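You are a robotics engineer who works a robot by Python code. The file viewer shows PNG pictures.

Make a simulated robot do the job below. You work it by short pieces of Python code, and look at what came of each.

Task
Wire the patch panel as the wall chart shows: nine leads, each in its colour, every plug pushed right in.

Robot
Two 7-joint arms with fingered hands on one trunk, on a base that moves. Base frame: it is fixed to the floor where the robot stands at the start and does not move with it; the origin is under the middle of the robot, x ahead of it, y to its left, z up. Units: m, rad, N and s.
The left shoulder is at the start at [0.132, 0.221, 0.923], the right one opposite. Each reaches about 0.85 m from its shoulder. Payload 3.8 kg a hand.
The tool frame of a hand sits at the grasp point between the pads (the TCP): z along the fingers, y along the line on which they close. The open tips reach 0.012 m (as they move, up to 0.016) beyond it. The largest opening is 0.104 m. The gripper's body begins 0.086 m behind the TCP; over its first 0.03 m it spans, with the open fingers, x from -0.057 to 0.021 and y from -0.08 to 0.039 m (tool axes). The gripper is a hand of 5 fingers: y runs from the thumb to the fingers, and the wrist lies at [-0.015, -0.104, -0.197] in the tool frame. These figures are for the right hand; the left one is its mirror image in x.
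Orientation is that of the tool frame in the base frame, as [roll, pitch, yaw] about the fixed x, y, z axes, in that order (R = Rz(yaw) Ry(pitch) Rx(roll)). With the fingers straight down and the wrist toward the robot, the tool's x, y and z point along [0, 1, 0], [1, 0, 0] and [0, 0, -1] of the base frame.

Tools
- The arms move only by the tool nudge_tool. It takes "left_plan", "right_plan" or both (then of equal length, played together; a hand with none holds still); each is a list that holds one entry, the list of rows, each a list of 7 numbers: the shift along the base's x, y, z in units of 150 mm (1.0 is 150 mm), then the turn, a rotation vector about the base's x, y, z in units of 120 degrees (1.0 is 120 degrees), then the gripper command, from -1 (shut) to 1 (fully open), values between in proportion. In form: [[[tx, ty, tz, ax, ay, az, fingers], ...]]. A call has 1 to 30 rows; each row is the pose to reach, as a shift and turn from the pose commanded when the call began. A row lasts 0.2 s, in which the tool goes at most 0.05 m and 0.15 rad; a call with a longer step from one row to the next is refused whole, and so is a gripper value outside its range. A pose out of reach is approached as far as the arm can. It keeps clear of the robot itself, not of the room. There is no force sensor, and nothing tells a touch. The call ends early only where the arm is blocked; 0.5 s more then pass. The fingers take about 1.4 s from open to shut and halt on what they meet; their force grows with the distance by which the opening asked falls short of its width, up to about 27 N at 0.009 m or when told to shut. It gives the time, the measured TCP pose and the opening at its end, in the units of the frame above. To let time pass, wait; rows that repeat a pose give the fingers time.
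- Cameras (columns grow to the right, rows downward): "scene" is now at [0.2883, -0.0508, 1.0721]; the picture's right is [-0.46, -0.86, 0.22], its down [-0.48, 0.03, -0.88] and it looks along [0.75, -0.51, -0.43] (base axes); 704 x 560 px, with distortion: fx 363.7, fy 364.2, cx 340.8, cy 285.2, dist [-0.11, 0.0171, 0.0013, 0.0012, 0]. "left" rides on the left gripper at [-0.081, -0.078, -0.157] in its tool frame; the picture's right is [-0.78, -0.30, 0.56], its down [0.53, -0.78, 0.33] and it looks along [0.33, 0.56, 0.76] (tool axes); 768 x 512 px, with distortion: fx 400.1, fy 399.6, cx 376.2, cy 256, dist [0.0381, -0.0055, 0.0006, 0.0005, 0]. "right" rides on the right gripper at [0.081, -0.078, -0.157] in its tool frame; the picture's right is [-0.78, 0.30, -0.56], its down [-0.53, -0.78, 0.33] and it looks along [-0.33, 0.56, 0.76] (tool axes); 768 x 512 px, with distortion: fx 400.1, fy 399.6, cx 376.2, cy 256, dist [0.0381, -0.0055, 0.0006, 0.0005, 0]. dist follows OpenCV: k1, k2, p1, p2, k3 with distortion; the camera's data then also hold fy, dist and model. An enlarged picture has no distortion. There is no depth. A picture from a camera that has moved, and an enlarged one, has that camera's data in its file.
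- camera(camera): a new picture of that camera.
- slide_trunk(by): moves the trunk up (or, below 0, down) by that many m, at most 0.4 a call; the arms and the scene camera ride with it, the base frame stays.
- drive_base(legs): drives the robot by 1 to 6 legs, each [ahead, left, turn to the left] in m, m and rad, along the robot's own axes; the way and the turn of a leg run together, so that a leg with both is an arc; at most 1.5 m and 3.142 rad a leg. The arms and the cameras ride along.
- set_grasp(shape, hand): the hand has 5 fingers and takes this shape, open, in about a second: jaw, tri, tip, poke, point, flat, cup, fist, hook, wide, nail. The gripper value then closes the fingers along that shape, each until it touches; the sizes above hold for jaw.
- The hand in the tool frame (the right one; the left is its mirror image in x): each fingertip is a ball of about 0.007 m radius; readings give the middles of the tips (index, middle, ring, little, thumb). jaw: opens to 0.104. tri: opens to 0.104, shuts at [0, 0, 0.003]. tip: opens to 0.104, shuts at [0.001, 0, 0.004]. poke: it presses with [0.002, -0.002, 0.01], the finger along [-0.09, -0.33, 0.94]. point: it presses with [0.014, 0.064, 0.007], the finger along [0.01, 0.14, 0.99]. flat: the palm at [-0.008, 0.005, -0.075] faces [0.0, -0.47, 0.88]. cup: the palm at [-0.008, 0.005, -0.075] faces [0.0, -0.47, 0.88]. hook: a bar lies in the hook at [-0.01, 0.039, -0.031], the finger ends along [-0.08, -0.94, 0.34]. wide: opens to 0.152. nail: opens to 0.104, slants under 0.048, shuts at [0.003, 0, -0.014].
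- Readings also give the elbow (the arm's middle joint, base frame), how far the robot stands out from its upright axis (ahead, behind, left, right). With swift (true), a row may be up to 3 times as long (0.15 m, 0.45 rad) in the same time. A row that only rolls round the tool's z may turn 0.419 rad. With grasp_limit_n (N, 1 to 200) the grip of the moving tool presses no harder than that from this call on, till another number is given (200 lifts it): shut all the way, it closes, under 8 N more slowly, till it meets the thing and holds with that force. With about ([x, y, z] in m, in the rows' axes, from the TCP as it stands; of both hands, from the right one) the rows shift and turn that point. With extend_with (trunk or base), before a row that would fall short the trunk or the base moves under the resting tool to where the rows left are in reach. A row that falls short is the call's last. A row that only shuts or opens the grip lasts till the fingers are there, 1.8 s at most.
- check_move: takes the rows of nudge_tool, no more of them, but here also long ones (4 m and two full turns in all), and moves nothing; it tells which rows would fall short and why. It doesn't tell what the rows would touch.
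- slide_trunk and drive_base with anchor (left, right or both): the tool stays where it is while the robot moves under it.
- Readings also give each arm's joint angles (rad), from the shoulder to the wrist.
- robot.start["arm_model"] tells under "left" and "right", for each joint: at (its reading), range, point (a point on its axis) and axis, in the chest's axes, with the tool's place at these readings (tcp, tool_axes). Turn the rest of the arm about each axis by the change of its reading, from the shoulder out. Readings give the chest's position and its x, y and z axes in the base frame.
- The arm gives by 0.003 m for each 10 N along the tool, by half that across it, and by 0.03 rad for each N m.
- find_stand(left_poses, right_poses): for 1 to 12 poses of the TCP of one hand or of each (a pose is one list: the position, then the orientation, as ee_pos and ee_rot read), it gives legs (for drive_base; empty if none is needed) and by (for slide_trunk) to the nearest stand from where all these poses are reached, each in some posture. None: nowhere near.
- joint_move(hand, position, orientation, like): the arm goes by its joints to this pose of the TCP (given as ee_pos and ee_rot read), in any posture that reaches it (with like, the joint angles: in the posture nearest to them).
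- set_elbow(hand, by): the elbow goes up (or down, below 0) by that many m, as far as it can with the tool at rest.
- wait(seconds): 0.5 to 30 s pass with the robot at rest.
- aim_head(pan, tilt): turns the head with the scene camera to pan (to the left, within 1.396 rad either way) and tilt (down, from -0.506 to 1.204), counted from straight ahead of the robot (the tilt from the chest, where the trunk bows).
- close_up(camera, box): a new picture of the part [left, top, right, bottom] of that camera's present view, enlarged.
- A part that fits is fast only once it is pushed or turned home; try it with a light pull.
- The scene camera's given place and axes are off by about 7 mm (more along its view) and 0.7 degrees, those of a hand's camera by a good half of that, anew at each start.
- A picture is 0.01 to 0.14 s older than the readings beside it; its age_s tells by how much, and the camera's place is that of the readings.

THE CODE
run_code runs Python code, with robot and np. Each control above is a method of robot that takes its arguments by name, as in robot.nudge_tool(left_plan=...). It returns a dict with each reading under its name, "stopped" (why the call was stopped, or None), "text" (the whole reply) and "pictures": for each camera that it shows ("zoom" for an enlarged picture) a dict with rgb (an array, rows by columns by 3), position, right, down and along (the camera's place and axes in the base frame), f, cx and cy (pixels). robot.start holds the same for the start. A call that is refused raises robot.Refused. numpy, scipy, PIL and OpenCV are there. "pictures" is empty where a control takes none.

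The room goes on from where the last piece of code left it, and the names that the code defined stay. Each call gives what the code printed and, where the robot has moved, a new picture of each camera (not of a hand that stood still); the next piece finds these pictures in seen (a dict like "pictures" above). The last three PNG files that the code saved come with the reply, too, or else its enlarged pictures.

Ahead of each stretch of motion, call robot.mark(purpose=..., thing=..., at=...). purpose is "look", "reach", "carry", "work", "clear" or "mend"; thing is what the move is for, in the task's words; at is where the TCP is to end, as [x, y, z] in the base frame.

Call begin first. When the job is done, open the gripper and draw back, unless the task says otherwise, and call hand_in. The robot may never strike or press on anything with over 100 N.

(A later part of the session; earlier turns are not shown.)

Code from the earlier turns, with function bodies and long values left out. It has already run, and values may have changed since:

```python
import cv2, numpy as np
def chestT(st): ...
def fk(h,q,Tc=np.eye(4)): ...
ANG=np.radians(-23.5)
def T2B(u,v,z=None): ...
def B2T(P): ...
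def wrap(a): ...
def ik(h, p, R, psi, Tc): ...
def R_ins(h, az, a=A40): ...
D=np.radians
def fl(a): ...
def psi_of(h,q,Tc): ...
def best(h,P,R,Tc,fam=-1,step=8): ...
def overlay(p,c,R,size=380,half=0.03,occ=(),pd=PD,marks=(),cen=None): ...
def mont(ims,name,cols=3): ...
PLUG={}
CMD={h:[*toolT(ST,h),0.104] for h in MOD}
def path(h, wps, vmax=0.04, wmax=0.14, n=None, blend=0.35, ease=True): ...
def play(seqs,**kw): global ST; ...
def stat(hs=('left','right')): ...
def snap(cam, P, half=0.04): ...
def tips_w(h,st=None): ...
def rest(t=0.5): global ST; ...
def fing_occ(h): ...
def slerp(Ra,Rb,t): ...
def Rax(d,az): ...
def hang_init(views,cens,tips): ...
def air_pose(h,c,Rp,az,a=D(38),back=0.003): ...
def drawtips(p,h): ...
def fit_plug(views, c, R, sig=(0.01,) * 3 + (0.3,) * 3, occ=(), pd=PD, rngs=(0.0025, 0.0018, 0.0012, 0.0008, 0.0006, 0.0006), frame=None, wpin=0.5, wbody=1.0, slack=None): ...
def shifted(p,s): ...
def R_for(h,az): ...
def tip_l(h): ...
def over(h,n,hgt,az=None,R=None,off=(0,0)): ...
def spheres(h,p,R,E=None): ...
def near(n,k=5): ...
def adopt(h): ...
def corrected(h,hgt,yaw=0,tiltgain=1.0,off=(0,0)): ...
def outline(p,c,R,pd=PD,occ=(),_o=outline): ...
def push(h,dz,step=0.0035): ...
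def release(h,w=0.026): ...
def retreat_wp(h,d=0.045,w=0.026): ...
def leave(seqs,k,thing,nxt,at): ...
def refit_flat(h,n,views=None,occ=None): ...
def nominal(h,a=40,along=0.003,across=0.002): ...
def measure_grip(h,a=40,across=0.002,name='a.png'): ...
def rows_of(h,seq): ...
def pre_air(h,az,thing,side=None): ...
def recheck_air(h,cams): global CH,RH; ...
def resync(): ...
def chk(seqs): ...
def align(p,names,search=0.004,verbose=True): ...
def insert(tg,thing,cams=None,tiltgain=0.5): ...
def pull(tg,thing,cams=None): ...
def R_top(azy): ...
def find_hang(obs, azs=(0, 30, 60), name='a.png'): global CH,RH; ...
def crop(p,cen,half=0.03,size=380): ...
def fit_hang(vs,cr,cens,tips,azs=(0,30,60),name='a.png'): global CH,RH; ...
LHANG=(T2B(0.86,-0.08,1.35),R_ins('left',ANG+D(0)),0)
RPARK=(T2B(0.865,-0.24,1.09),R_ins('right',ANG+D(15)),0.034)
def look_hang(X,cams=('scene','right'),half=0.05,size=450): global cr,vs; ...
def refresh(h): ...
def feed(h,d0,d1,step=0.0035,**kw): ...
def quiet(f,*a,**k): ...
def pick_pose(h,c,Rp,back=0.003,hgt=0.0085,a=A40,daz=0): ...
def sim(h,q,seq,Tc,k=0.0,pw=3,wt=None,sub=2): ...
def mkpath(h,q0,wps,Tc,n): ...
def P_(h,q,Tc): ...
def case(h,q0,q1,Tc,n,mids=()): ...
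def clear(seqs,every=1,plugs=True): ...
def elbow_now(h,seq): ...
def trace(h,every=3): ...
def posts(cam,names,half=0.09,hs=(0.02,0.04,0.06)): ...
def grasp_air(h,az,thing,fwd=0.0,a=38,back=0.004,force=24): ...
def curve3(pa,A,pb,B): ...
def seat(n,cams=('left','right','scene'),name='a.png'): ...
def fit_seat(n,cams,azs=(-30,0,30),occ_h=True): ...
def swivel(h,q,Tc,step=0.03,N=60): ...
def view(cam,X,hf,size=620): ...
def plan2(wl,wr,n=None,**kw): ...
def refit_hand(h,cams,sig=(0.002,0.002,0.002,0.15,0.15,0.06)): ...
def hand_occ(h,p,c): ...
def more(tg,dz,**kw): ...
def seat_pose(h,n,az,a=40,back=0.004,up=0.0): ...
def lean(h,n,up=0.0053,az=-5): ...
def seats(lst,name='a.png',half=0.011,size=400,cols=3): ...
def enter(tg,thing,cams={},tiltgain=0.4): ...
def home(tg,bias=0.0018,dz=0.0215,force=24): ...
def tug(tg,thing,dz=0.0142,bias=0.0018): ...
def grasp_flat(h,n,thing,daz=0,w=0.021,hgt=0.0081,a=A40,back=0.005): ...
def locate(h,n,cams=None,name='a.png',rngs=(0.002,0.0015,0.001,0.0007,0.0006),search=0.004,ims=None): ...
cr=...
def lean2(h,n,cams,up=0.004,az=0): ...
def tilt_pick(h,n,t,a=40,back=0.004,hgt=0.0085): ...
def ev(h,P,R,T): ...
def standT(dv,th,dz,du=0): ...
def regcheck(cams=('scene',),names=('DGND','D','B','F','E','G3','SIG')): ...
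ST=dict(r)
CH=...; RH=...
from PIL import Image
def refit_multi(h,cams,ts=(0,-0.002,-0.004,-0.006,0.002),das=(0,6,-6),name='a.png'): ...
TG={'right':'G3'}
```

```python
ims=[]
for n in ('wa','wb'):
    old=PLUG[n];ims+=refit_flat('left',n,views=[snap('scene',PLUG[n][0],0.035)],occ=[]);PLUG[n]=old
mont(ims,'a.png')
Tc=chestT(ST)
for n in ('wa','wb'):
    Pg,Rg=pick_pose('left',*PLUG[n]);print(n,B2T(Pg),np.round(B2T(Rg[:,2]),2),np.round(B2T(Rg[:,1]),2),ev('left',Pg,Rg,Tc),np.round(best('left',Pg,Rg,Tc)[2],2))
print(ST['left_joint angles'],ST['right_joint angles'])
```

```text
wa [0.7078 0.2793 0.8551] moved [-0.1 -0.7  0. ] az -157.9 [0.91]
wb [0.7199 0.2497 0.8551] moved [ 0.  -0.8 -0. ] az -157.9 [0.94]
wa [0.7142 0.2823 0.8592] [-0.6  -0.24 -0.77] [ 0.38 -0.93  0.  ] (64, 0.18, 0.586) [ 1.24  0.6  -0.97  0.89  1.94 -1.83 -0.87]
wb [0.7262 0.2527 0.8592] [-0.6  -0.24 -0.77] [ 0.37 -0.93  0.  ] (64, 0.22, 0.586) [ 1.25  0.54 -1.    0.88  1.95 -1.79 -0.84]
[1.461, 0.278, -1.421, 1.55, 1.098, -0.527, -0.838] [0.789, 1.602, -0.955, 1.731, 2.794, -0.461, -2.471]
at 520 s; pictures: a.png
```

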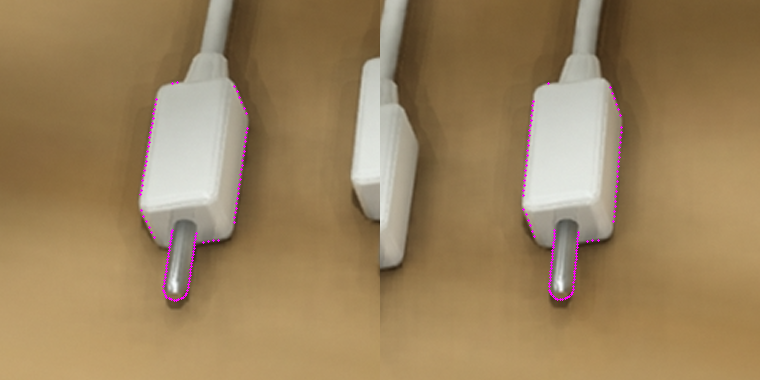

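```python
Tc=chestT(ST)
for az in (-10,0,10,20):
    P,R=seat_pose('right','SIG',az,38)
    print('SIG az',az)
    for psi in range(0,130,15):
        for q,m,E,d in ik('right',P,R,D(psi),Tc):
            if q[5]<0 and m>0: print('  ',psi,np.round(q,2),round(m,2),np.round(B2T(E),3),round(d,3))
for az in (-25,-12,0):
    P,R=seat_pose('left','F',az,38);b=best('left',P,R,Tc);print('F',az,b[1],np.round(b[2],2),round(b[3],2),np.round(b[4],3),round(b[5],3))
```

```text
SIG az -10
   0 [ 0.67  0.39  0.6   1.42  0.89 -1.43 -2.04] 0.58 [ 0.544 -0.32   0.912] 0.509
   15 [ 0.56  0.54  0.45  1.42  1.07 -1.3  -1.95] 0.71 [ 0.523 -0.362  0.918] 0.509
   30 [ 0.48  0.71  0.31  1.42  1.26 -1.15 -1.88] 0.86 [ 0.506 -0.401  0.936] 0.509
   45 [ 0.42  0.89  0.16  1.42  1.44 -0.99 -1.84] 1.01 [ 0.493 -0.436  0.964] 0.509
   60 [ 0.4   1.06 -0.    1.42  1.65 -0.83 -1.84] 1.09 [ 0.485 -0.465  1.001] 0.509
   75 [ 0.45  1.24 -0.25  1.42  1.89 -0.67 -1.88] 0.97 [ 0.484 -0.484  1.043] 0.509
   90 [ 0.82  1.4  -0.79  1.42  2.2  -0.53 -2.01] 0.66 [ 0.489 -0.494  1.089] 0.509
   105 [ 2.01  1.42 -2.17  1.42  2.64 -0.42 -2.28] 0.22 [ 0.499 -0.492  1.134] 0.509
   105 [-1.13  1.72  0.97  1.42  2.64 -0.42 -2.28] 0.02 [ 0.499 -0.492  1.134] 0.509
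SIG az 0
   0 [ 0.74  0.46  0.59  1.27  0.99 -1.54 -2.2 ] 0.46 [ 0.558 -0.335  0.932] 0.535
   15 [ 0.65  0.6   0.43  1.27  1.2  -1.42 -2.13] 0.59 [ 0.538 -0.371  0.937] 0.535
   30 [ 0.57  0.75  0.27  1.27  1.41 -1.27 -2.1 ] 0.73 [ 0.522 -0.406  0.953] 0.535
   45 [ 0.53  0.91  0.1   1.27  1.62 -1.13 -2.09] 0.88 [ 0.509 -0.437  0.978] 0.535
   60 [ 0.53  1.08 -0.1   1.27  1.85 -0.98 -2.12] 0.89 [ 0.502 -0.461  1.01 ] 0.535
   75 [ 0.63  1.23 -0.4   1.27  2.12 -0.85 -2.19] 0.74 [ 0.5   -0.478  1.048] 0.535
   90 [ 1.01  1.36 -0.97  1.27  2.43 -0.74 -2.32] 0.43 [ 0.503 -0.487  1.088] 0.535
   105 [ 1.85  1.38 -2.    1.27  2.79 -0.67 -2.52] 0.07 [ 0.512 -0.486  1.129] 0.535
SIG az 10
   0 [ 0.84  0.53  0.56  1.06  1.06 -1.66 -2.37] 0.35 [ 0.575 -0.35   0.959] 0.565
   15 [ 0.77  0.66  0.38  1.06  1.29 -1.54 -2.32] 0.47 [ 0.558 -0.38   0.963] 0.565
   30 [ 0.71  0.79  0.19  1.06  1.51 -1.42 -2.3 ] 0.59 [ 0.544 -0.408  0.976] 0.565
   45 [ 0.7   0.93 -0.02  1.06  1.75 -1.29 -2.31] 0.7 [ 0.533 -0.433  0.996] 0.565
   60 [ 0.73  1.07 -0.27  1.06  1.99 -1.17 -2.34] 0.66 [ 0.526 -0.453  1.023] 0.565
   75 [ 0.87  1.2  -0.62  1.06  2.25 -1.07 -2.42] 0.58 [ 0.523 -0.467  1.054] 0.565
   90 [ 1.21  1.29 -1.16  1.06  2.54 -0.98 -2.52] 0.32 [ 0.526 -0.474  1.088] 0.565
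   105 [ 1.72  1.29 -1.87  1.06  2.85 -0.93 -2.66] 0.01 [ 0.533 -0.473  1.121] 0.565
SIG az 20
   0 [ 1.    0.62  0.48  0.79  1.08 -1.75 -2.56] 0.26 [ 0.594 -0.364  0.998] 0.595
   15 [ 0.95  0.72  0.27  0.79  1.33 -1.66 -2.53] 0.34 [ 0.582 -0.385  1.001] 0.595
   30 [ 0.93  0.82  0.04  0.79  1.57 -1.57 -2.51] 0.44 [ 0.572 -0.404  1.01 ] 0.595
   45 [ 0.94  0.93 -0.21  0.79  1.82 -1.48 -2.53] 0.48 [ 0.564 -0.422  1.024] 0.595
   60 [ 1.01  1.02 -0.5   0.79  2.07 -1.39 -2.56] 0.44 [ 0.559 -0.435  1.043] 0.595
   75 [ 1.15  1.11 -0.86  0.79  2.32 -1.31 -2.62] 0.38 [ 0.557 -0.445  1.064] 0.595
   90 [ 1.36  1.16 -1.3   0.79  2.59 -1.25 -2.69] 0.27 [ 0.559 -0.45   1.087] 0.595
F -25 56 [ 1.32 -0.31 -1.22  0.85  1.45 -0.67 -1.7 ] 0.09 [0.549 0.144 1.032] 0.589
F -12 64 [ 1.35 -0.28 -1.36  0.99  1.03 -0.57 -1.06] 0.12 [0.551 0.151 1.036] 0.574
F 0 64 [ 1.34 -0.33 -1.39  1.02  0.62 -0.65 -0.58] 0.07 [0.548 0.137 1.034] 0.57
at 520 s; pictures: none, as the robot has not moved
```

```python
for X in ((0.82,-0.02),(0.83,-0.04),(0.84,-0.05)):
    print(X,[ev('left',T2B(*X,1.35),R_ins('left',ANG+D(az)),Tc) for az in (0,-15,-30)],[ev('right',T2B(*X,1.05),R_ins('right',ANG+D(az)),Tc) for az in (-20,0,20,45)])
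Pg,Rg=pick_pose('left',*PLUG['wb'])
pl,Rl,_=CMD['left'];pr,Rr,_=CMD['right']
PARK=(T2B(0.835,-0.20,1.09),R_ins('right',ANG+D(5)),0.032)
wl=[(T2B(0.83,0.03,1.0),slerp(Rl,Rg,0.2),0.026),(T2B(0.77,0.22,0.97),slerp(Rl,Rg,0.8),0.026),(Pg-0.04*Rg[:,2],Rg,0.026,0.025)]
wr=[(pr+T2B(-0.008,0,0.035),Rr,0.026,0.014),(pr+T2B(-0.035,0.02,0.10),Rr,0.028,0.025),PARK]
old=list(CMD['right']);CMD['right'][2]=0.026
S=plan2(wl,wr);trace('left',2);trace('right',2);CMD['right']=old
```

```text
(0.82, -0.02) [(74, 0.55, 0.549), (64, 0.52, 0.567), (54, 0.42, 0.594)] [(84, 0.28, 0.327), (74, 0.29, 0.329), (64, 0.41, 0.361), (54, 0.69, 0.428)]
(0.83, -0.04) [(74, 0.47, 0.561), (64, 0.44, 0.578), (54, 0.34, 0.604)] [(74, 0.28, 0.326), (74, 0.3, 0.333), (64, 0.44, 0.368), (54, 0.71, 0.436)]
(0.84, -0.05) [(74, 0.42, 0.571), (64, 0.39, 0.587), (54, 0.27, 0.614)] [(74, 0.3, 0.331), (74, 0.33, 0.34), (64, 0.48, 0.377), (54, 0.69, 0.446)]
clear: [('l:reach', 0.015, 15, ''), ('r:margin', 0.09, 0, 5), ('r:panel', 0.021, 0, 'th1'), ('r:p:H', 0.005, 0, 'idx1'), ('r:p:G3', 0.013, 0, 'idx1')]
rows 16 span [0.24, 0.31, 0.37, 0.41, 0.45, 0.48, 0.49, 0.51] ok True
left [(77, [0.53, 0.35, 1.08]), (76, [0.51, 0.38, 1.09]), (75, [0.5, 0.4, 1.09]), (74, [0.49, 0.41, 1.1]), (73, [0.49, 0.41, 1.1]), (74, [0.49, 0.4, 1.09]), (75, [0.5, 0.39, 1.08]), (76, [0.51, 0.37, 1.07])] [ 1.46  0.48 -1.27  0.67  2.15 -1.81 -0.92]
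right [(102, [0.45, -0.51, 1.13]), (102, [0.45, -0.51, 1.14]), (102, [0.44, -0.51, 1.15]), (102, [0.43, -0.51, 1.17]), (102, [0.42, -0.51, 1.18]), (101, [0.42, -0.51, 1.19]), (99, [0.42, -0.51, 1.2]), (97, [0.44, -0.51, 1.2])] [ 0.53  1.81 -0.17  2.12  2.11 -0.62 -1.39]
at 520 s; pictures: scene
```

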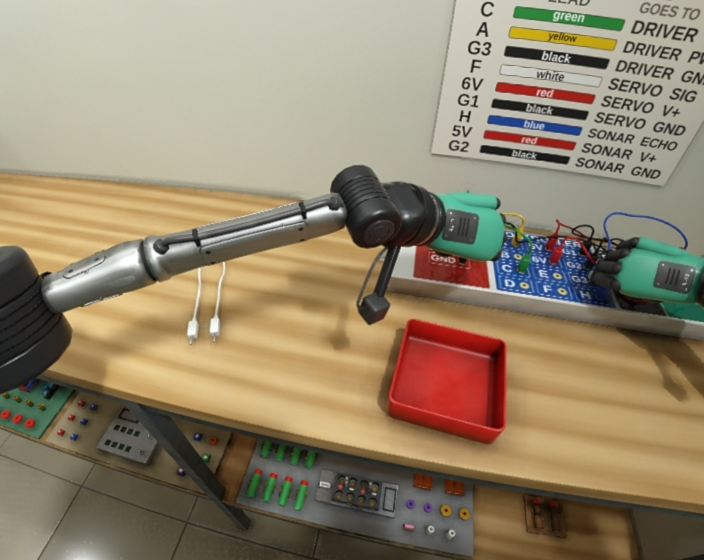

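```python
robot.mark(purpose='clear',thing='black plug in G3',at=fl(PARK[0]))
play({'right':release('right')},grasp_limit_n=20)
robot.mark(purpose='reach',thing='white lead',at=fl(Pg))
play(S);rest();stat()
mont(refit_flat('left','wb'),'a.png')
seats([('right','G3'),('scene','G3'),('scene','H'),('scene','G2'),('scene','DGND'),('scene','6V')],'b.png')
```

```text
left tcp [0.751  0.2625 0.8882] err [ 1.  -0.2 -1.7] [-4. -3.  1.] gap 0.0269 tips [0.0007, 0.0203, 0.0041] [-0.0004, -0.021, 0.0028] q [ 1.48  0.49 -1.33  0.68  2.2  -1.79 -0.93] E [0.513 0.37  1.068]
right tcp [ 0.835  -0.1975  1.0897] err [ 1.   2.3 -0.3] [-3. -1.  3.] gap 0.0319 tips [0.0003, 0.0219, 0.0044] [0.0007, -0.0233, 0.0028] q [ 0.49  1.87 -0.16  2.12  2.2  -0.56 -1.44] E [ 0.432 -0.501  1.218]
wb [0.7198 0.249  0.8551] moved [-0.1 -1.4  0. ] az -159.8 [0.73]
at 526 s; pictures: scene, right, left, a.png, b.png
```

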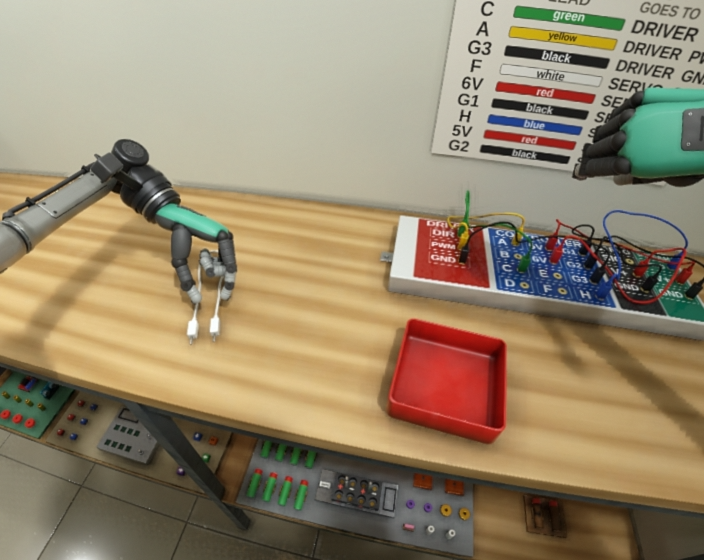

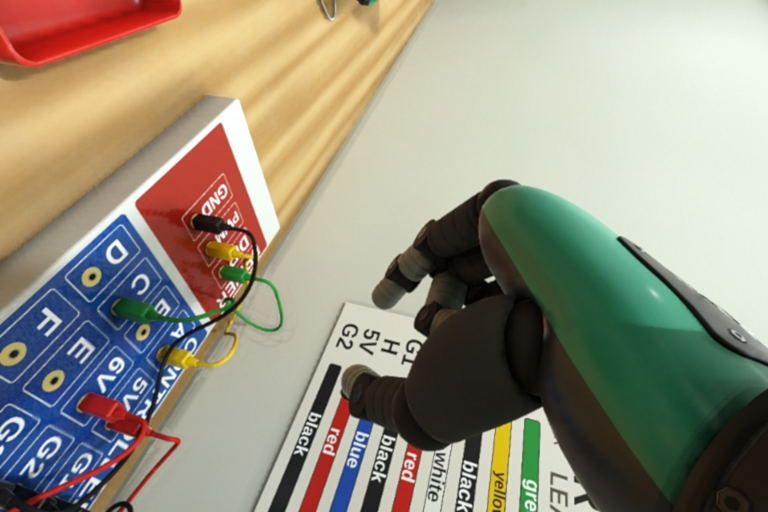

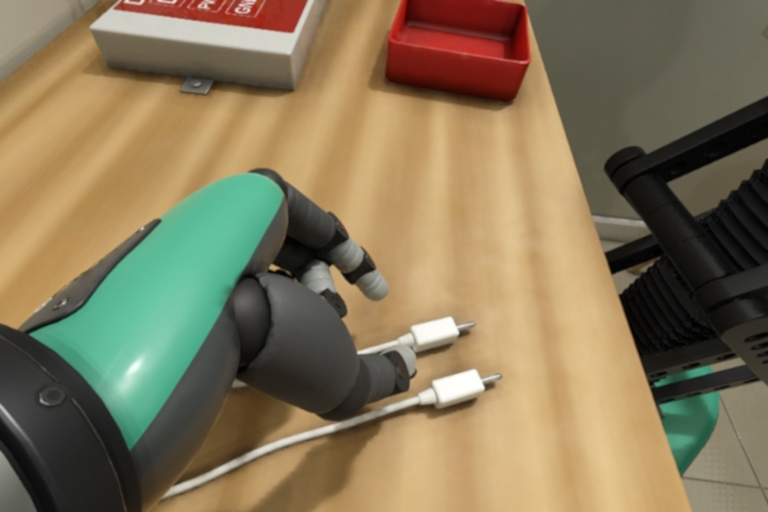

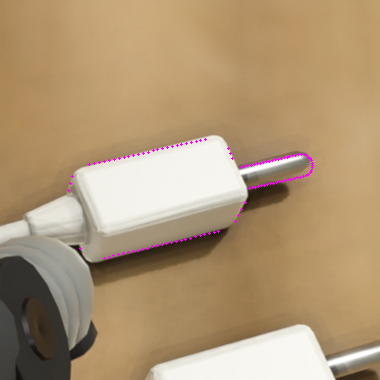

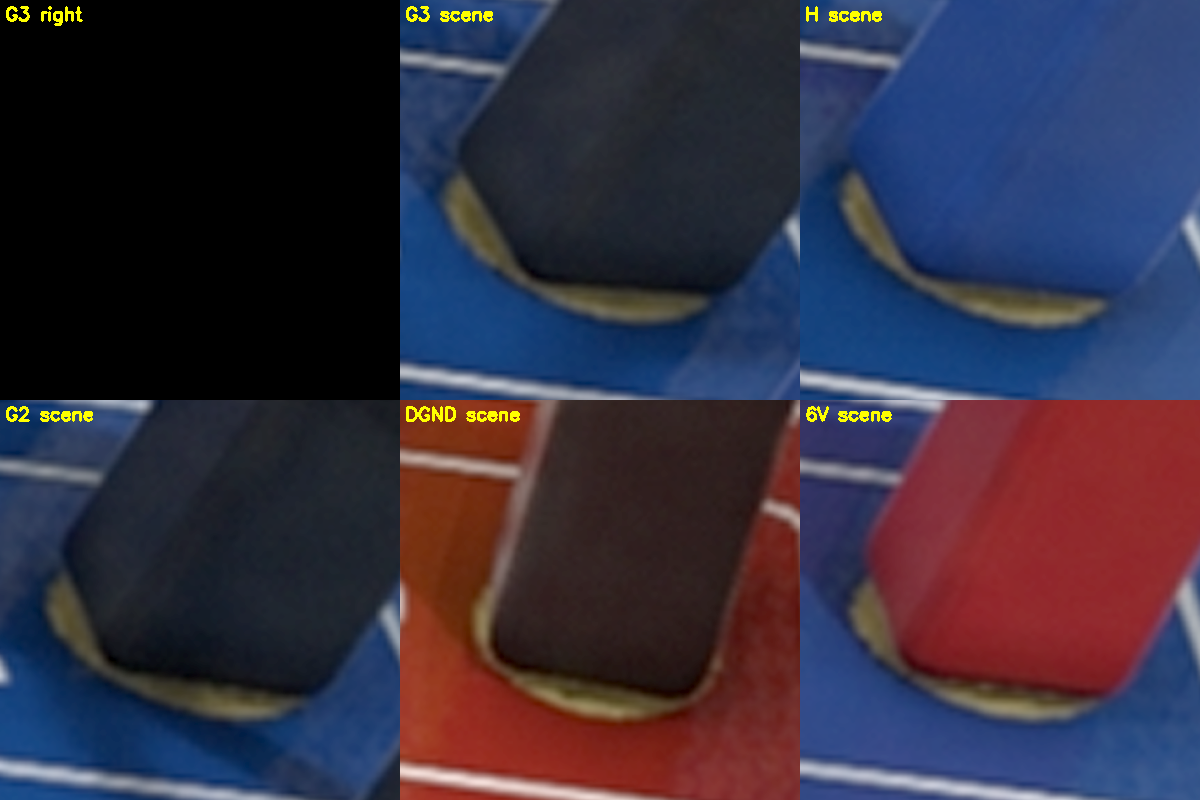

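```python
c,R=PLUG['wb'];vs=[snap('left',c,0.035),snap('scene',c,0.035)]
occ=[(P,P,0.009) for P in tips_w('left')]+fing_occ('left')
vs[0]['occ']=occ;vs[1]['occ']=[]
c2,R2,inl=fit_plug(vs,c,R,(0.002,0.002,0.001,0.1,0.01,0.01),rngs=(0.002,0.0012,0.0008,0.0006),slack=[0,0.001])
print(B2T(c2),np.degrees(wrap(np.arctan2(R2[1,2],R2[0,2])-ANG)),inl,fit_plug.shift)
mont([overlay(shifted(v,fit_plug.shift.get(i,(0,0))),c2,R2,500,occ=v['occ']) for i,v in enumerate(vs)],'a.png')
```

```text
[0.7199 0.2494 0.8558] -158.07203848066038 [0.63, 0.93] {0: array([-0.,  0.]), 1: array([-0.6634,  1.6528])}
at 526 s; pictures: a.png
```

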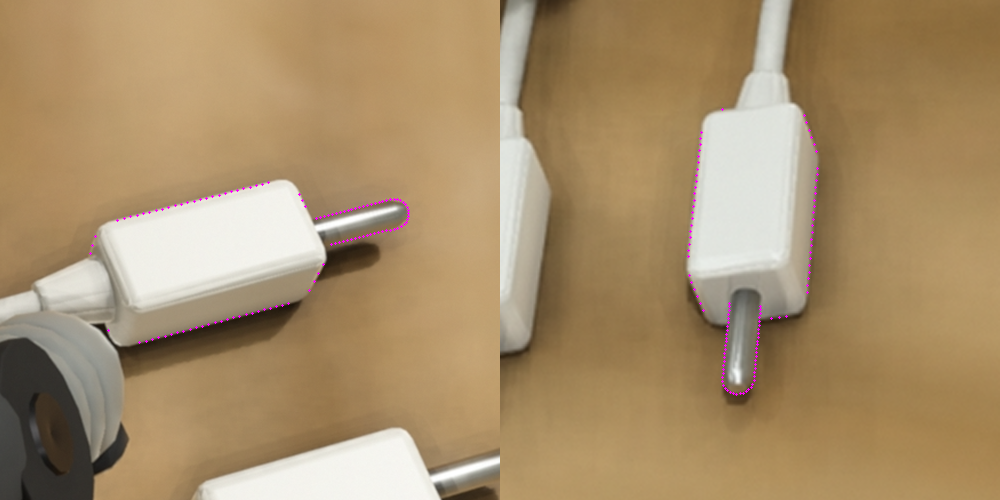

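```python
PLUG['wb']=(c2,R2)
grasp_flat('left','wb','white lead',back=0.004)
```

```text
clear: [('l:reach', 0.018, 0, ''), ('l:table', 0.01, 3, 'little')]
left tcp [0.7275 0.2521 0.8613] err [ 1.1 -0.1  1.5] [-6. -4.  4.] gap 0.0053 tips [-0.001, 0.0106, 0.0044] [-0.0009, -0.0132, 0.0034] q [ 1.39  0.6  -1.31  0.9   2.2  -1.69 -0.88] E [0.491 0.395 1.052]
in tool c [-3.3 -1.1  9.4] a 40.1 side -3.1 roll -0.1 tip [-23.9  -2.5  26.7]
 inl [0.71] pinch [-1.  -1.3  3.9] along 5.3 across 2.7
at 528 s; pictures: scene, left, a.png
```

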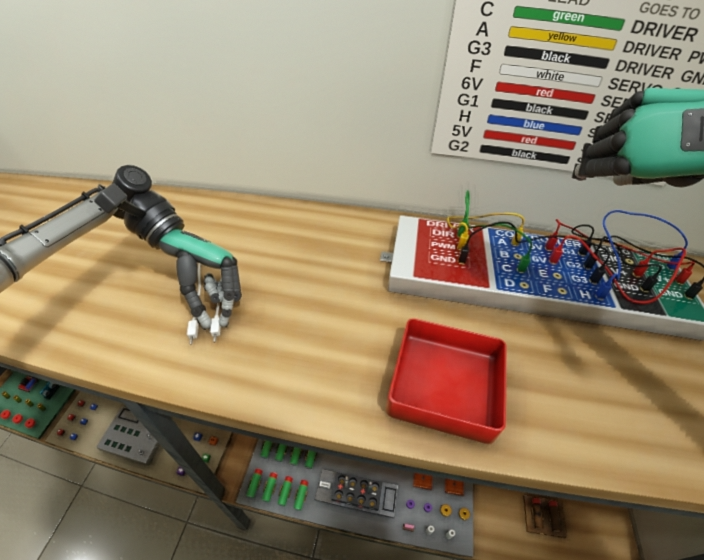

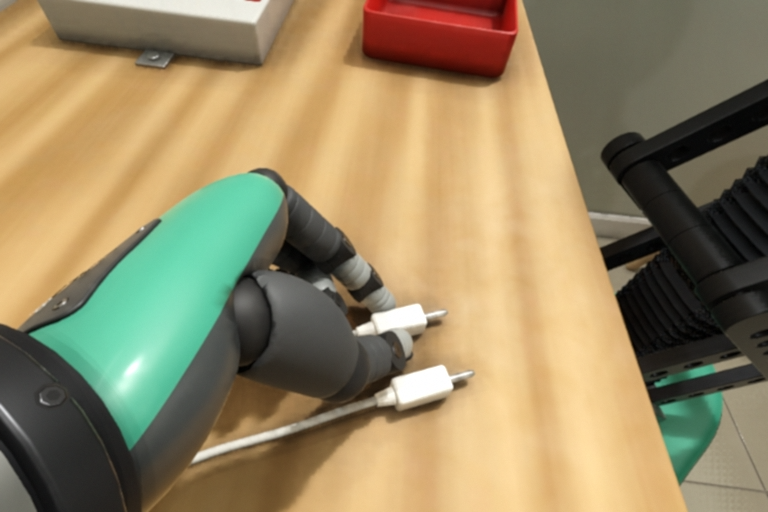

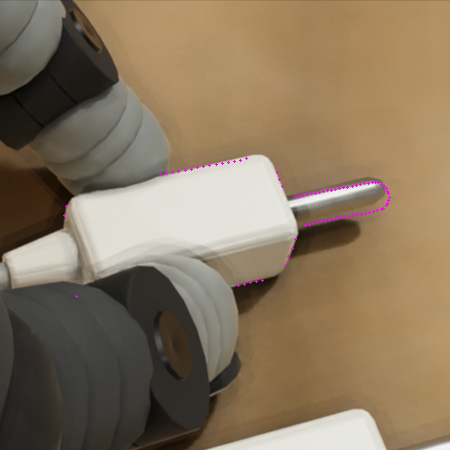

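```python
p,R,g=CMD['left'];Rh=R_ins('left',ANG+D(-5))
wl=[(p+[0,0,0.045],R,0.0,0.015),(T2B(0.765,0.25,1.10),slerp(R,Rh,0.6),0.0,0.035),(T2B(0.79,0.22,1.28),Rh,0.0,0.035),(T2B(0.82,0.02,1.345),Rh,0.0,0.03),(T2B(0.83,-0.04,1.35),Rh,0.0,0.014)]
s=path('left',wl);print(len(s));ok=clear({'left':s}) and chk({'left':s});trace('left',3)
print(ok)
```

```text
28
clear: [('l:table', 0.017, 0, 'little')]
left [(79, [0.49, 0.39, 1.05]), (77, [0.48, 0.41, 1.07]), (73, [0.46, 0.44, 1.1]), (68, [0.44, 0.45, 1.13]), (64, [0.44, 0.45, 1.15]), (60, [0.46, 0.43, 1.18]), (63, [0.49, 0.39, 1.21]), (69, [0.52, 0.34, 1.24]), (73, [0.53, 0.29, 1.26]), (75, [0.53, 0.26, 1.27])] [ 2.17  0.09 -1.02  1.06  1.66 -1.25 -1.04]
True
at 528 s; pictures: scene
```

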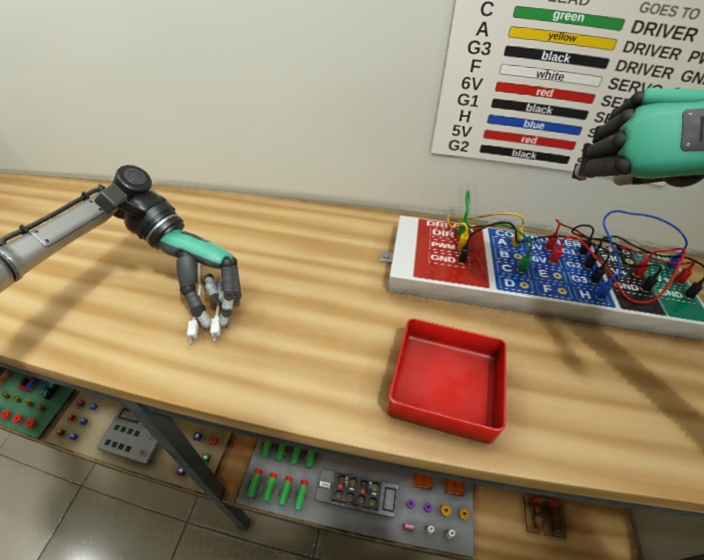

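```python
robot.mark(purpose='carry',thing='white lead',at=fl(s[-1][0]))
play({'left':s});rest(3.5);stat()
look_hang(T2B(0.845,-0.04,1.05),half=0.07)
```

```text
left tcp [ 0.8297 -0.0404  1.3501] err [-0.4 -0.3  0.1] [-5.  0. -1.] gap 0.0069 tips [-0.0011, 0.0092, 0.005] [-0.0021, -0.0119, 0.0012] q [ 2.22  0.12 -1.1   1.07  1.74 -1.2  -1.04] E [0.526 0.265 1.28 ]
right tcp [ 0.8349 -0.1976  1.0894] err [ 0.9  2.3 -0.6] [-3. -1.  3.] gap 0.0319 tips [0.0003, 0.0219, 0.0044] [0.0007, -0.0233, 0.0028] q [ 0.49  1.87 -0.16  2.12  2.2  -0.56 -1.44] E [ 0.432 -0.503  1.219]
at 537 s; pictures: scene, left, a.png
```

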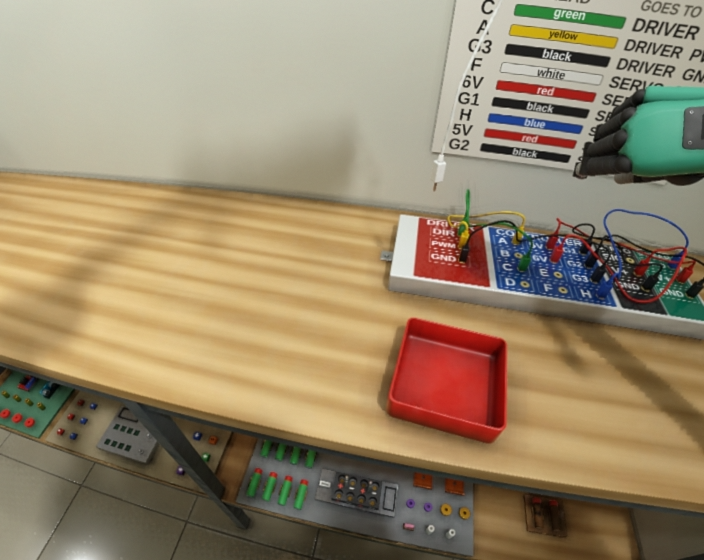

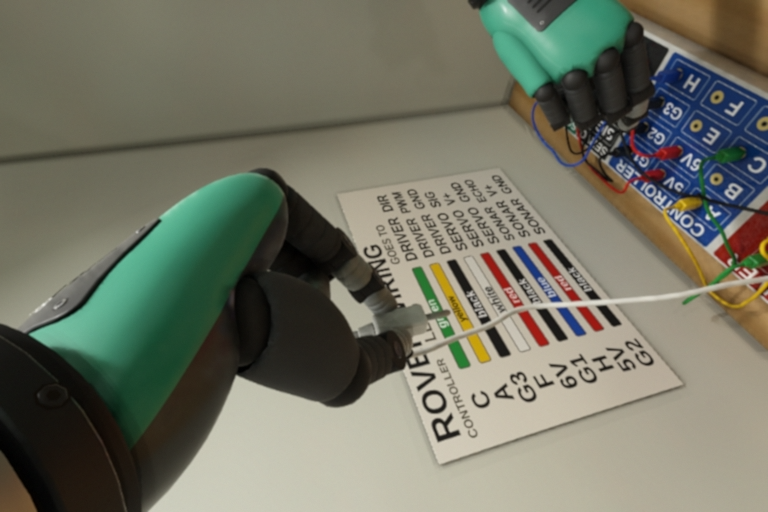

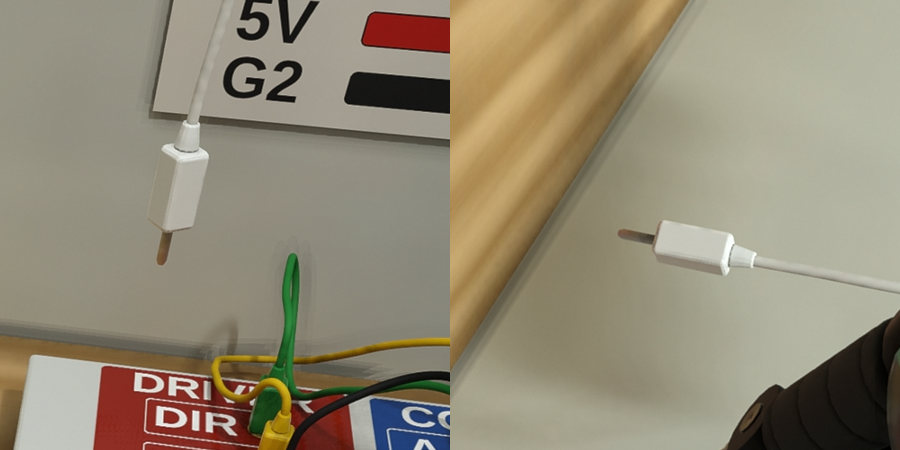

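```python
fit_hang(vs,cr,[(178,190),(694-450,248)],[(161,264),(618-450,233)],azs=(0,20,45,70))
ims=refit_hand('left',['left']);mont(ims,'b.png')
```

```text
tri [ 0.8631 -0.0251  1.0515] [0.5 0.5 0.  0. ]
hang [ 0.8639 -0.0245  1.0517] axis [-0.054   0.0131 -0.9985] face az [(34, 1.89), (34, 1.89), (35, 1.88), (-19, 1.68)] [0.93, 0.96]
in tool c [-7.5 -2.7 10.9] a 45.0 side 1.1 roll -1.1 tip [-26.6  -2.2  30. ]
[0.6]
at 537 s; pictures: a.png, b.png
```

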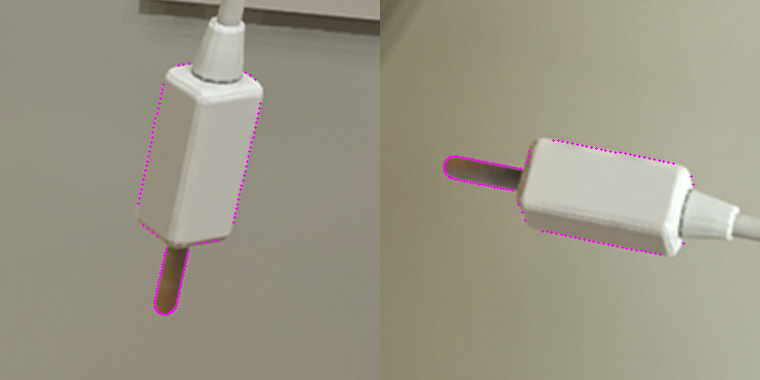

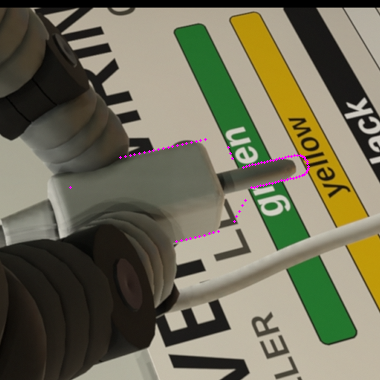

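```python
P,R,f=air_pose('right',CH,RH,ANG+D(34));s=path('right',[(P-0.035*f,R,0.032)],vmax=0.03);ok=clear({'right':s});trace('right',2)
if ok:
    pre_air('right',34,'free plug of the white lead');recheck_air('right',['right','scene'])
```

```text
clear: [('r:margin', 0.122, 6, 5)]
right [(99, [0.44, -0.5, 1.21]), (101, [0.48, -0.49, 1.21]), (106, [0.51, -0.47, 1.23]), (108, [0.54, -0.44, 1.23])] [-0.61  2.05  0.8   1.9   2.74 -0.63 -2.1 ]
clear: [('r:margin', 0.122, 6, 5)]
right tcp [ 0.8347 -0.044   1.0583] err [ 1.6  0.4 -0.1] [-0. -1. -0.] gap 0.0319 tips [0.0003, 0.0219, 0.0044] [0.0007, -0.0233, 0.0028] q [-0.72  2.02  0.93  1.89  2.64 -0.65 -2.02] E [ 0.548 -0.448  1.214]
moved [0.8 2.7 0.3] axis [ 0.0101 -0.1109 -0.9938] face 43 [0.52, 0.53]
at 540 s; pictures: scene, right, a.png
```

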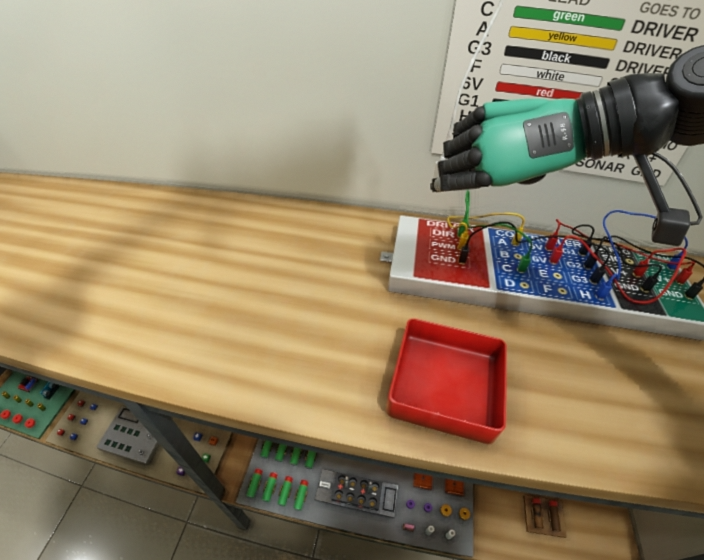

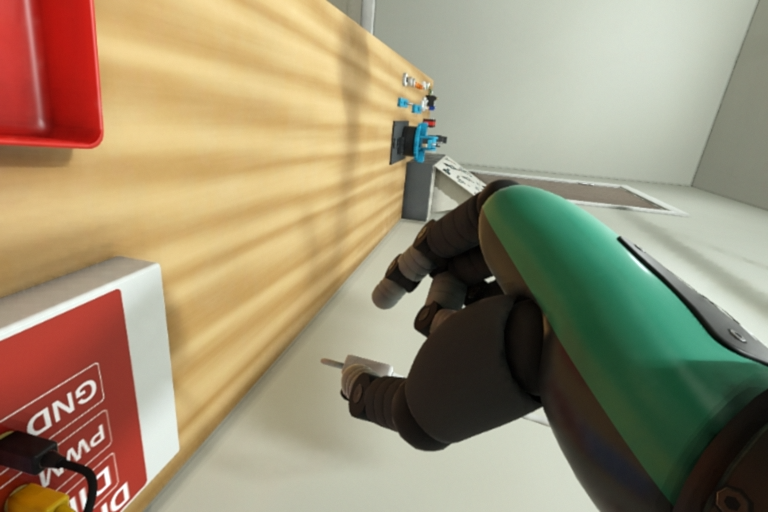

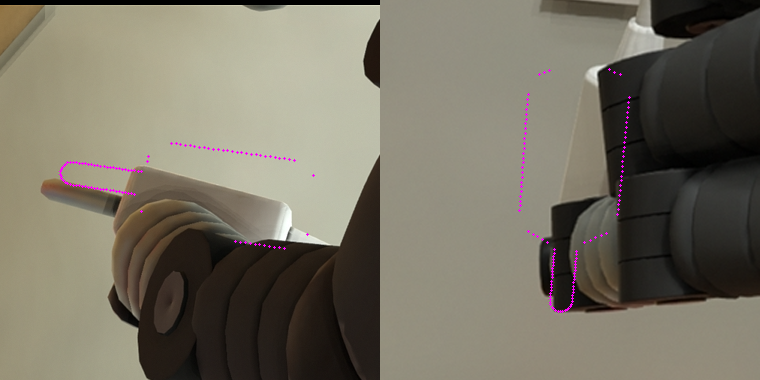

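```python
import time
X=T2B(0.8639,-0.0245,1.0517);ims=[]
for i in range(4):
    z=snap('right',X,0.03);ims.append(crop(z,X,0.03,300)['rgb']);time.sleep(0.3)
for i in range(4):
    z=snap('scene',X,0.03);ims.append(crop(z,X,0.03,300)['rgb']);time.sleep(0.3)
mont(ims,'a.png',4)
```

```text
at 540 s; pictures: a.png
```

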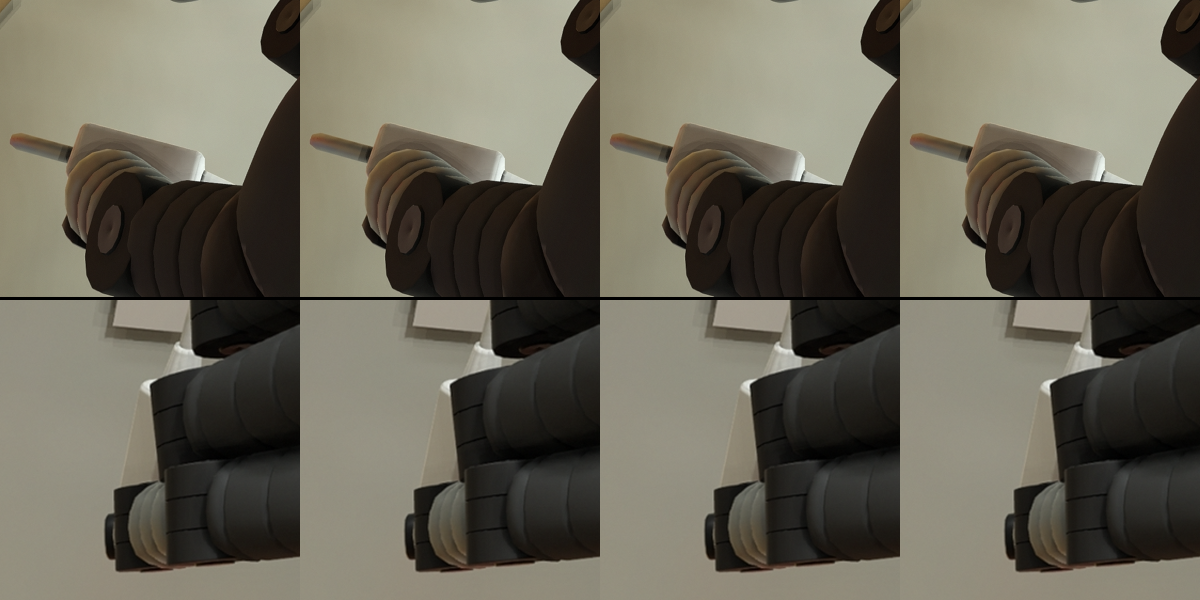

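```python
R_first=Rax(T2B(-0.054,0.0131,-0.9985),ANG+D(34))
def recheck_multi(h,cams,c0,R0_,span=(-0.004,0,0.004),name='a.png'):
    global CH,RH
    vs=[snap(c,c0,0.03) for c in cams];out=[]
    for v in vs: v['occ']=hand_occ(h,v,c0) if v['cam']!='left' else []
    for du in span:
        for dv in span:
            c,R,inl=fit_plug(vs,c0+T2B(du,dv,-0.001),R0_,(0.002,0.002,0.0015,0.03,0.03,0.06),rngs=(0.003,0.002,0.0012,0.0008,0.0006),wpin=0.7,slack=[0]+[0.001]*(len(vs)-1));out.append((sum(inl),c,R,inl,dict(fit_plug.shift)))
    _,c,R,inl,sh=max(out,key=lambda o:o[0]);CH,RH=c,R
    print('at',B2T(c),'moved',np.round(B2T(c-c0)*1000,1),'axis',B2T(R[:,2]),'face %.0f'%((np.degrees(np.arctan2(R[1,0],R[0,0])-ANG)+45)%90-45),inl)
    return [overlay(shifted(v,sh.get(i,(0,0))),c,R,occ=v['occ']) for i,v in enumerate(vs)]
ims=recheck_multi('right',['right','scene'],X,R_first)
rest(0.55)
ims+=recheck_multi('right',['right','scene'],X,R_first)
mont(ims,'a.png',2)
```

```text
at [ 0.868  -0.0271  1.0499] moved [ 4.1 -2.6 -1.8] axis [-0.048  -0.0016 -0.9988] face 35 [0.93, 0.66]
at [ 0.8697 -0.0252  1.0493] moved [ 5.8 -0.7 -2.4] axis [-0.048  -0.0067 -0.9988] face 34 [0.93, 0.53]
at 540 s; pictures: scene, a.png
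```

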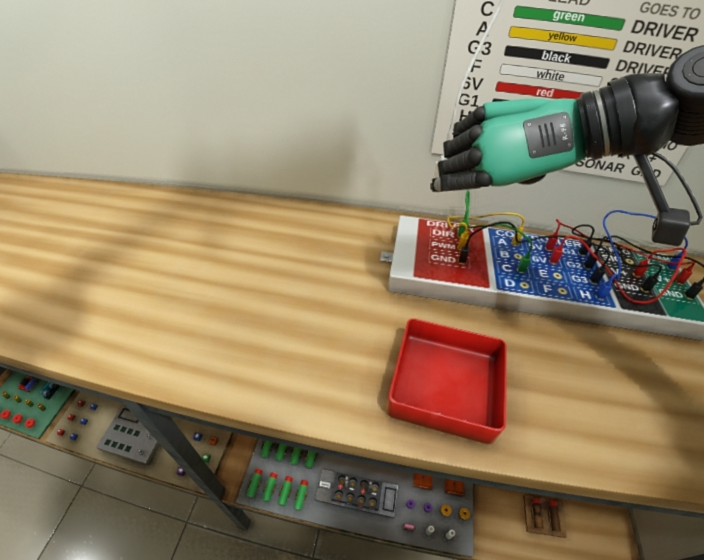

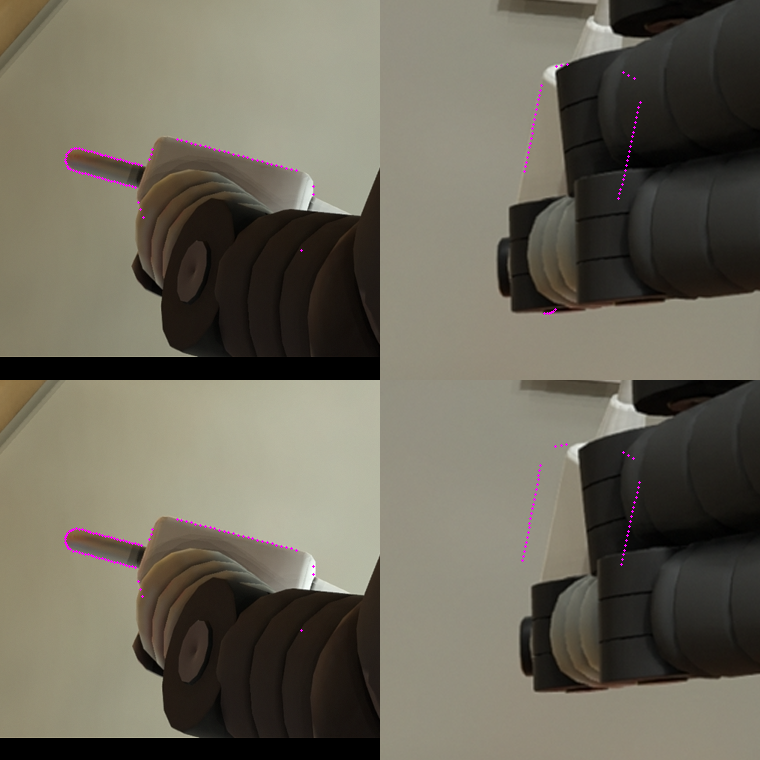

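```python
ims=recheck_multi('right',['right','scene'],T2B(0.868,-0.0271,1.0509),Rax(T2B(-0.048,-0.0016,-0.9988),ANG+D(35)),span=(0,))
mont(ims,'b.png')
if np.linalg.norm(CH-T2B(0.868,-0.0271,1.0499))<0.0012:
    grasp_air('right',34,'free plug of the white lead',force=19,back=0.0035)
```

```text
at [ 0.868  -0.0275  1.05  ] moved [ 0.  -0.4 -0.9] axis [-0.0436  0.0004 -0.9991] face 36 [0.93, 0.77]
right tcp [ 0.8649 -0.0285  1.0555] err [-0.7  0.1 -0.4] [ 7.  1. -3.] gap 0.008 tips [0.0005, 0.0084, 0.0041] [0.0, -0.0121, 0.0032] q [-0.83  2.14  1.    1.74  2.71 -0.68 -2.11] E [ 0.575 -0.422  1.215]
in tool c [ 3.5 -1.1  4.5] a 39.4 side -3.5 roll 1.3 tip [24.3 -2.7 21.6]
 inl [0.95] pinch [ 0.2 -1.8  3.6] along 3.0 across -1.4
at 544 s; pictures: scene, right, b.png, a.png
```

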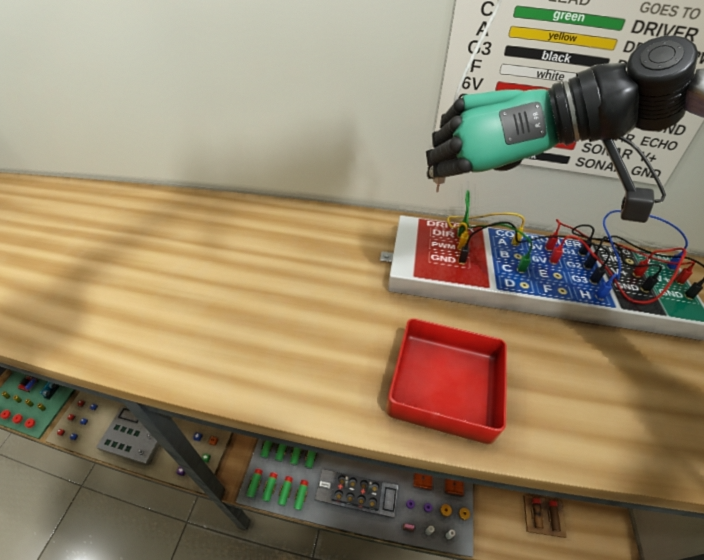

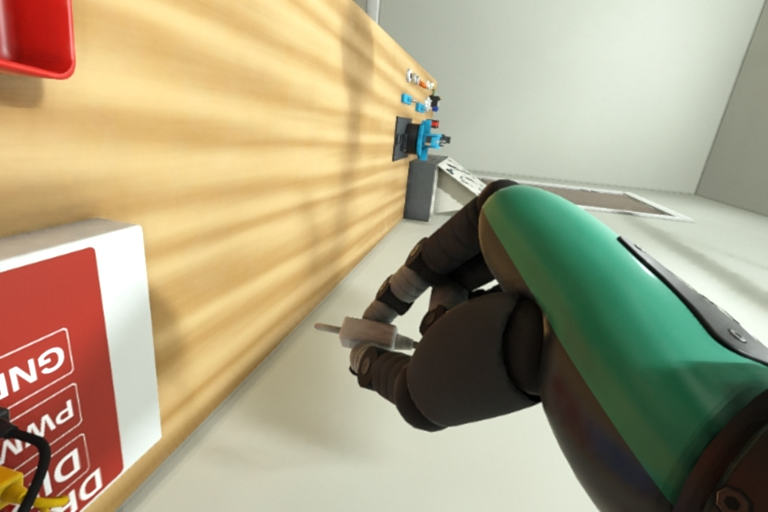

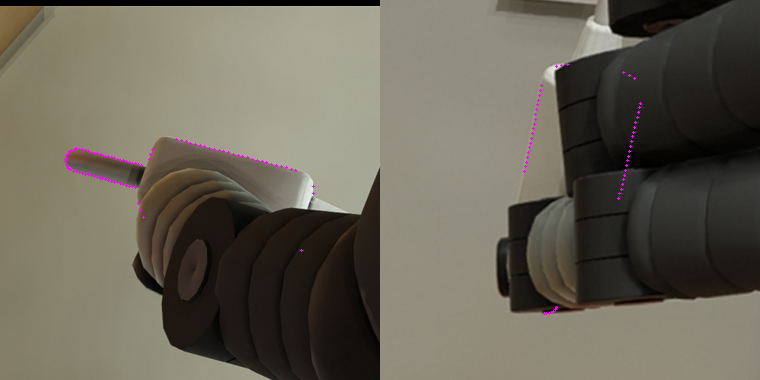

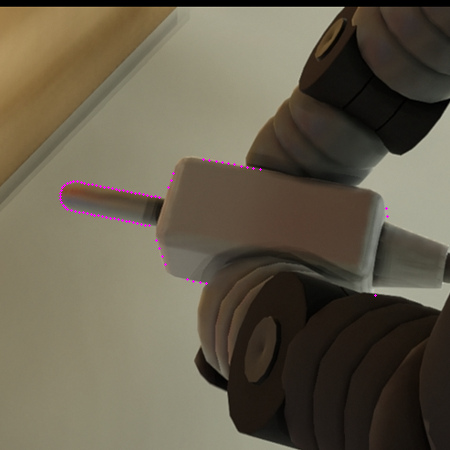

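```python
Tc=chestT(ST);SW=swivel('right',ST['right_joint angles'],Tc)
for qq in SW[::4]:
    print(round(np.degrees(psi_of('right',qq,Tc))),np.round(B2T(fk('right',qq,Tc)[2][3]),3),np.round(qq,2))
mont(refit_hand('right',['right','scene']),'b.png')
z2,i2=posts('scene',['SIG','F'],0.11);Image.fromarray(i2).save('s.png')
z3,i3=posts('left',['SIG'],0.09);Image.fromarray(i3).save('l.png')
```

```text
111 [ 0.571 -0.417  1.233] [-0.73  2.18  0.86  1.74  2.84 -0.65 -2.2 ]
105 [ 0.574 -0.424  1.211] [-0.85  2.13  1.04  1.74  2.68 -0.68 -2.09]
100 [ 0.577 -0.428  1.193] [-0.97  2.1   1.18  1.74  2.56 -0.71 -2.01]
95 [ 0.579 -0.43   1.176] [-1.09  2.08  1.34  1.74  2.45 -0.75 -1.94]
in tool c [ 2.9 -0.3  5.9] a 38.5 side -4.2 roll 0.8 tip [23.9 -2.3 22.7]
[0.95, 0.93]
at 544 s; pictures: b.png, s.png, l.png
```

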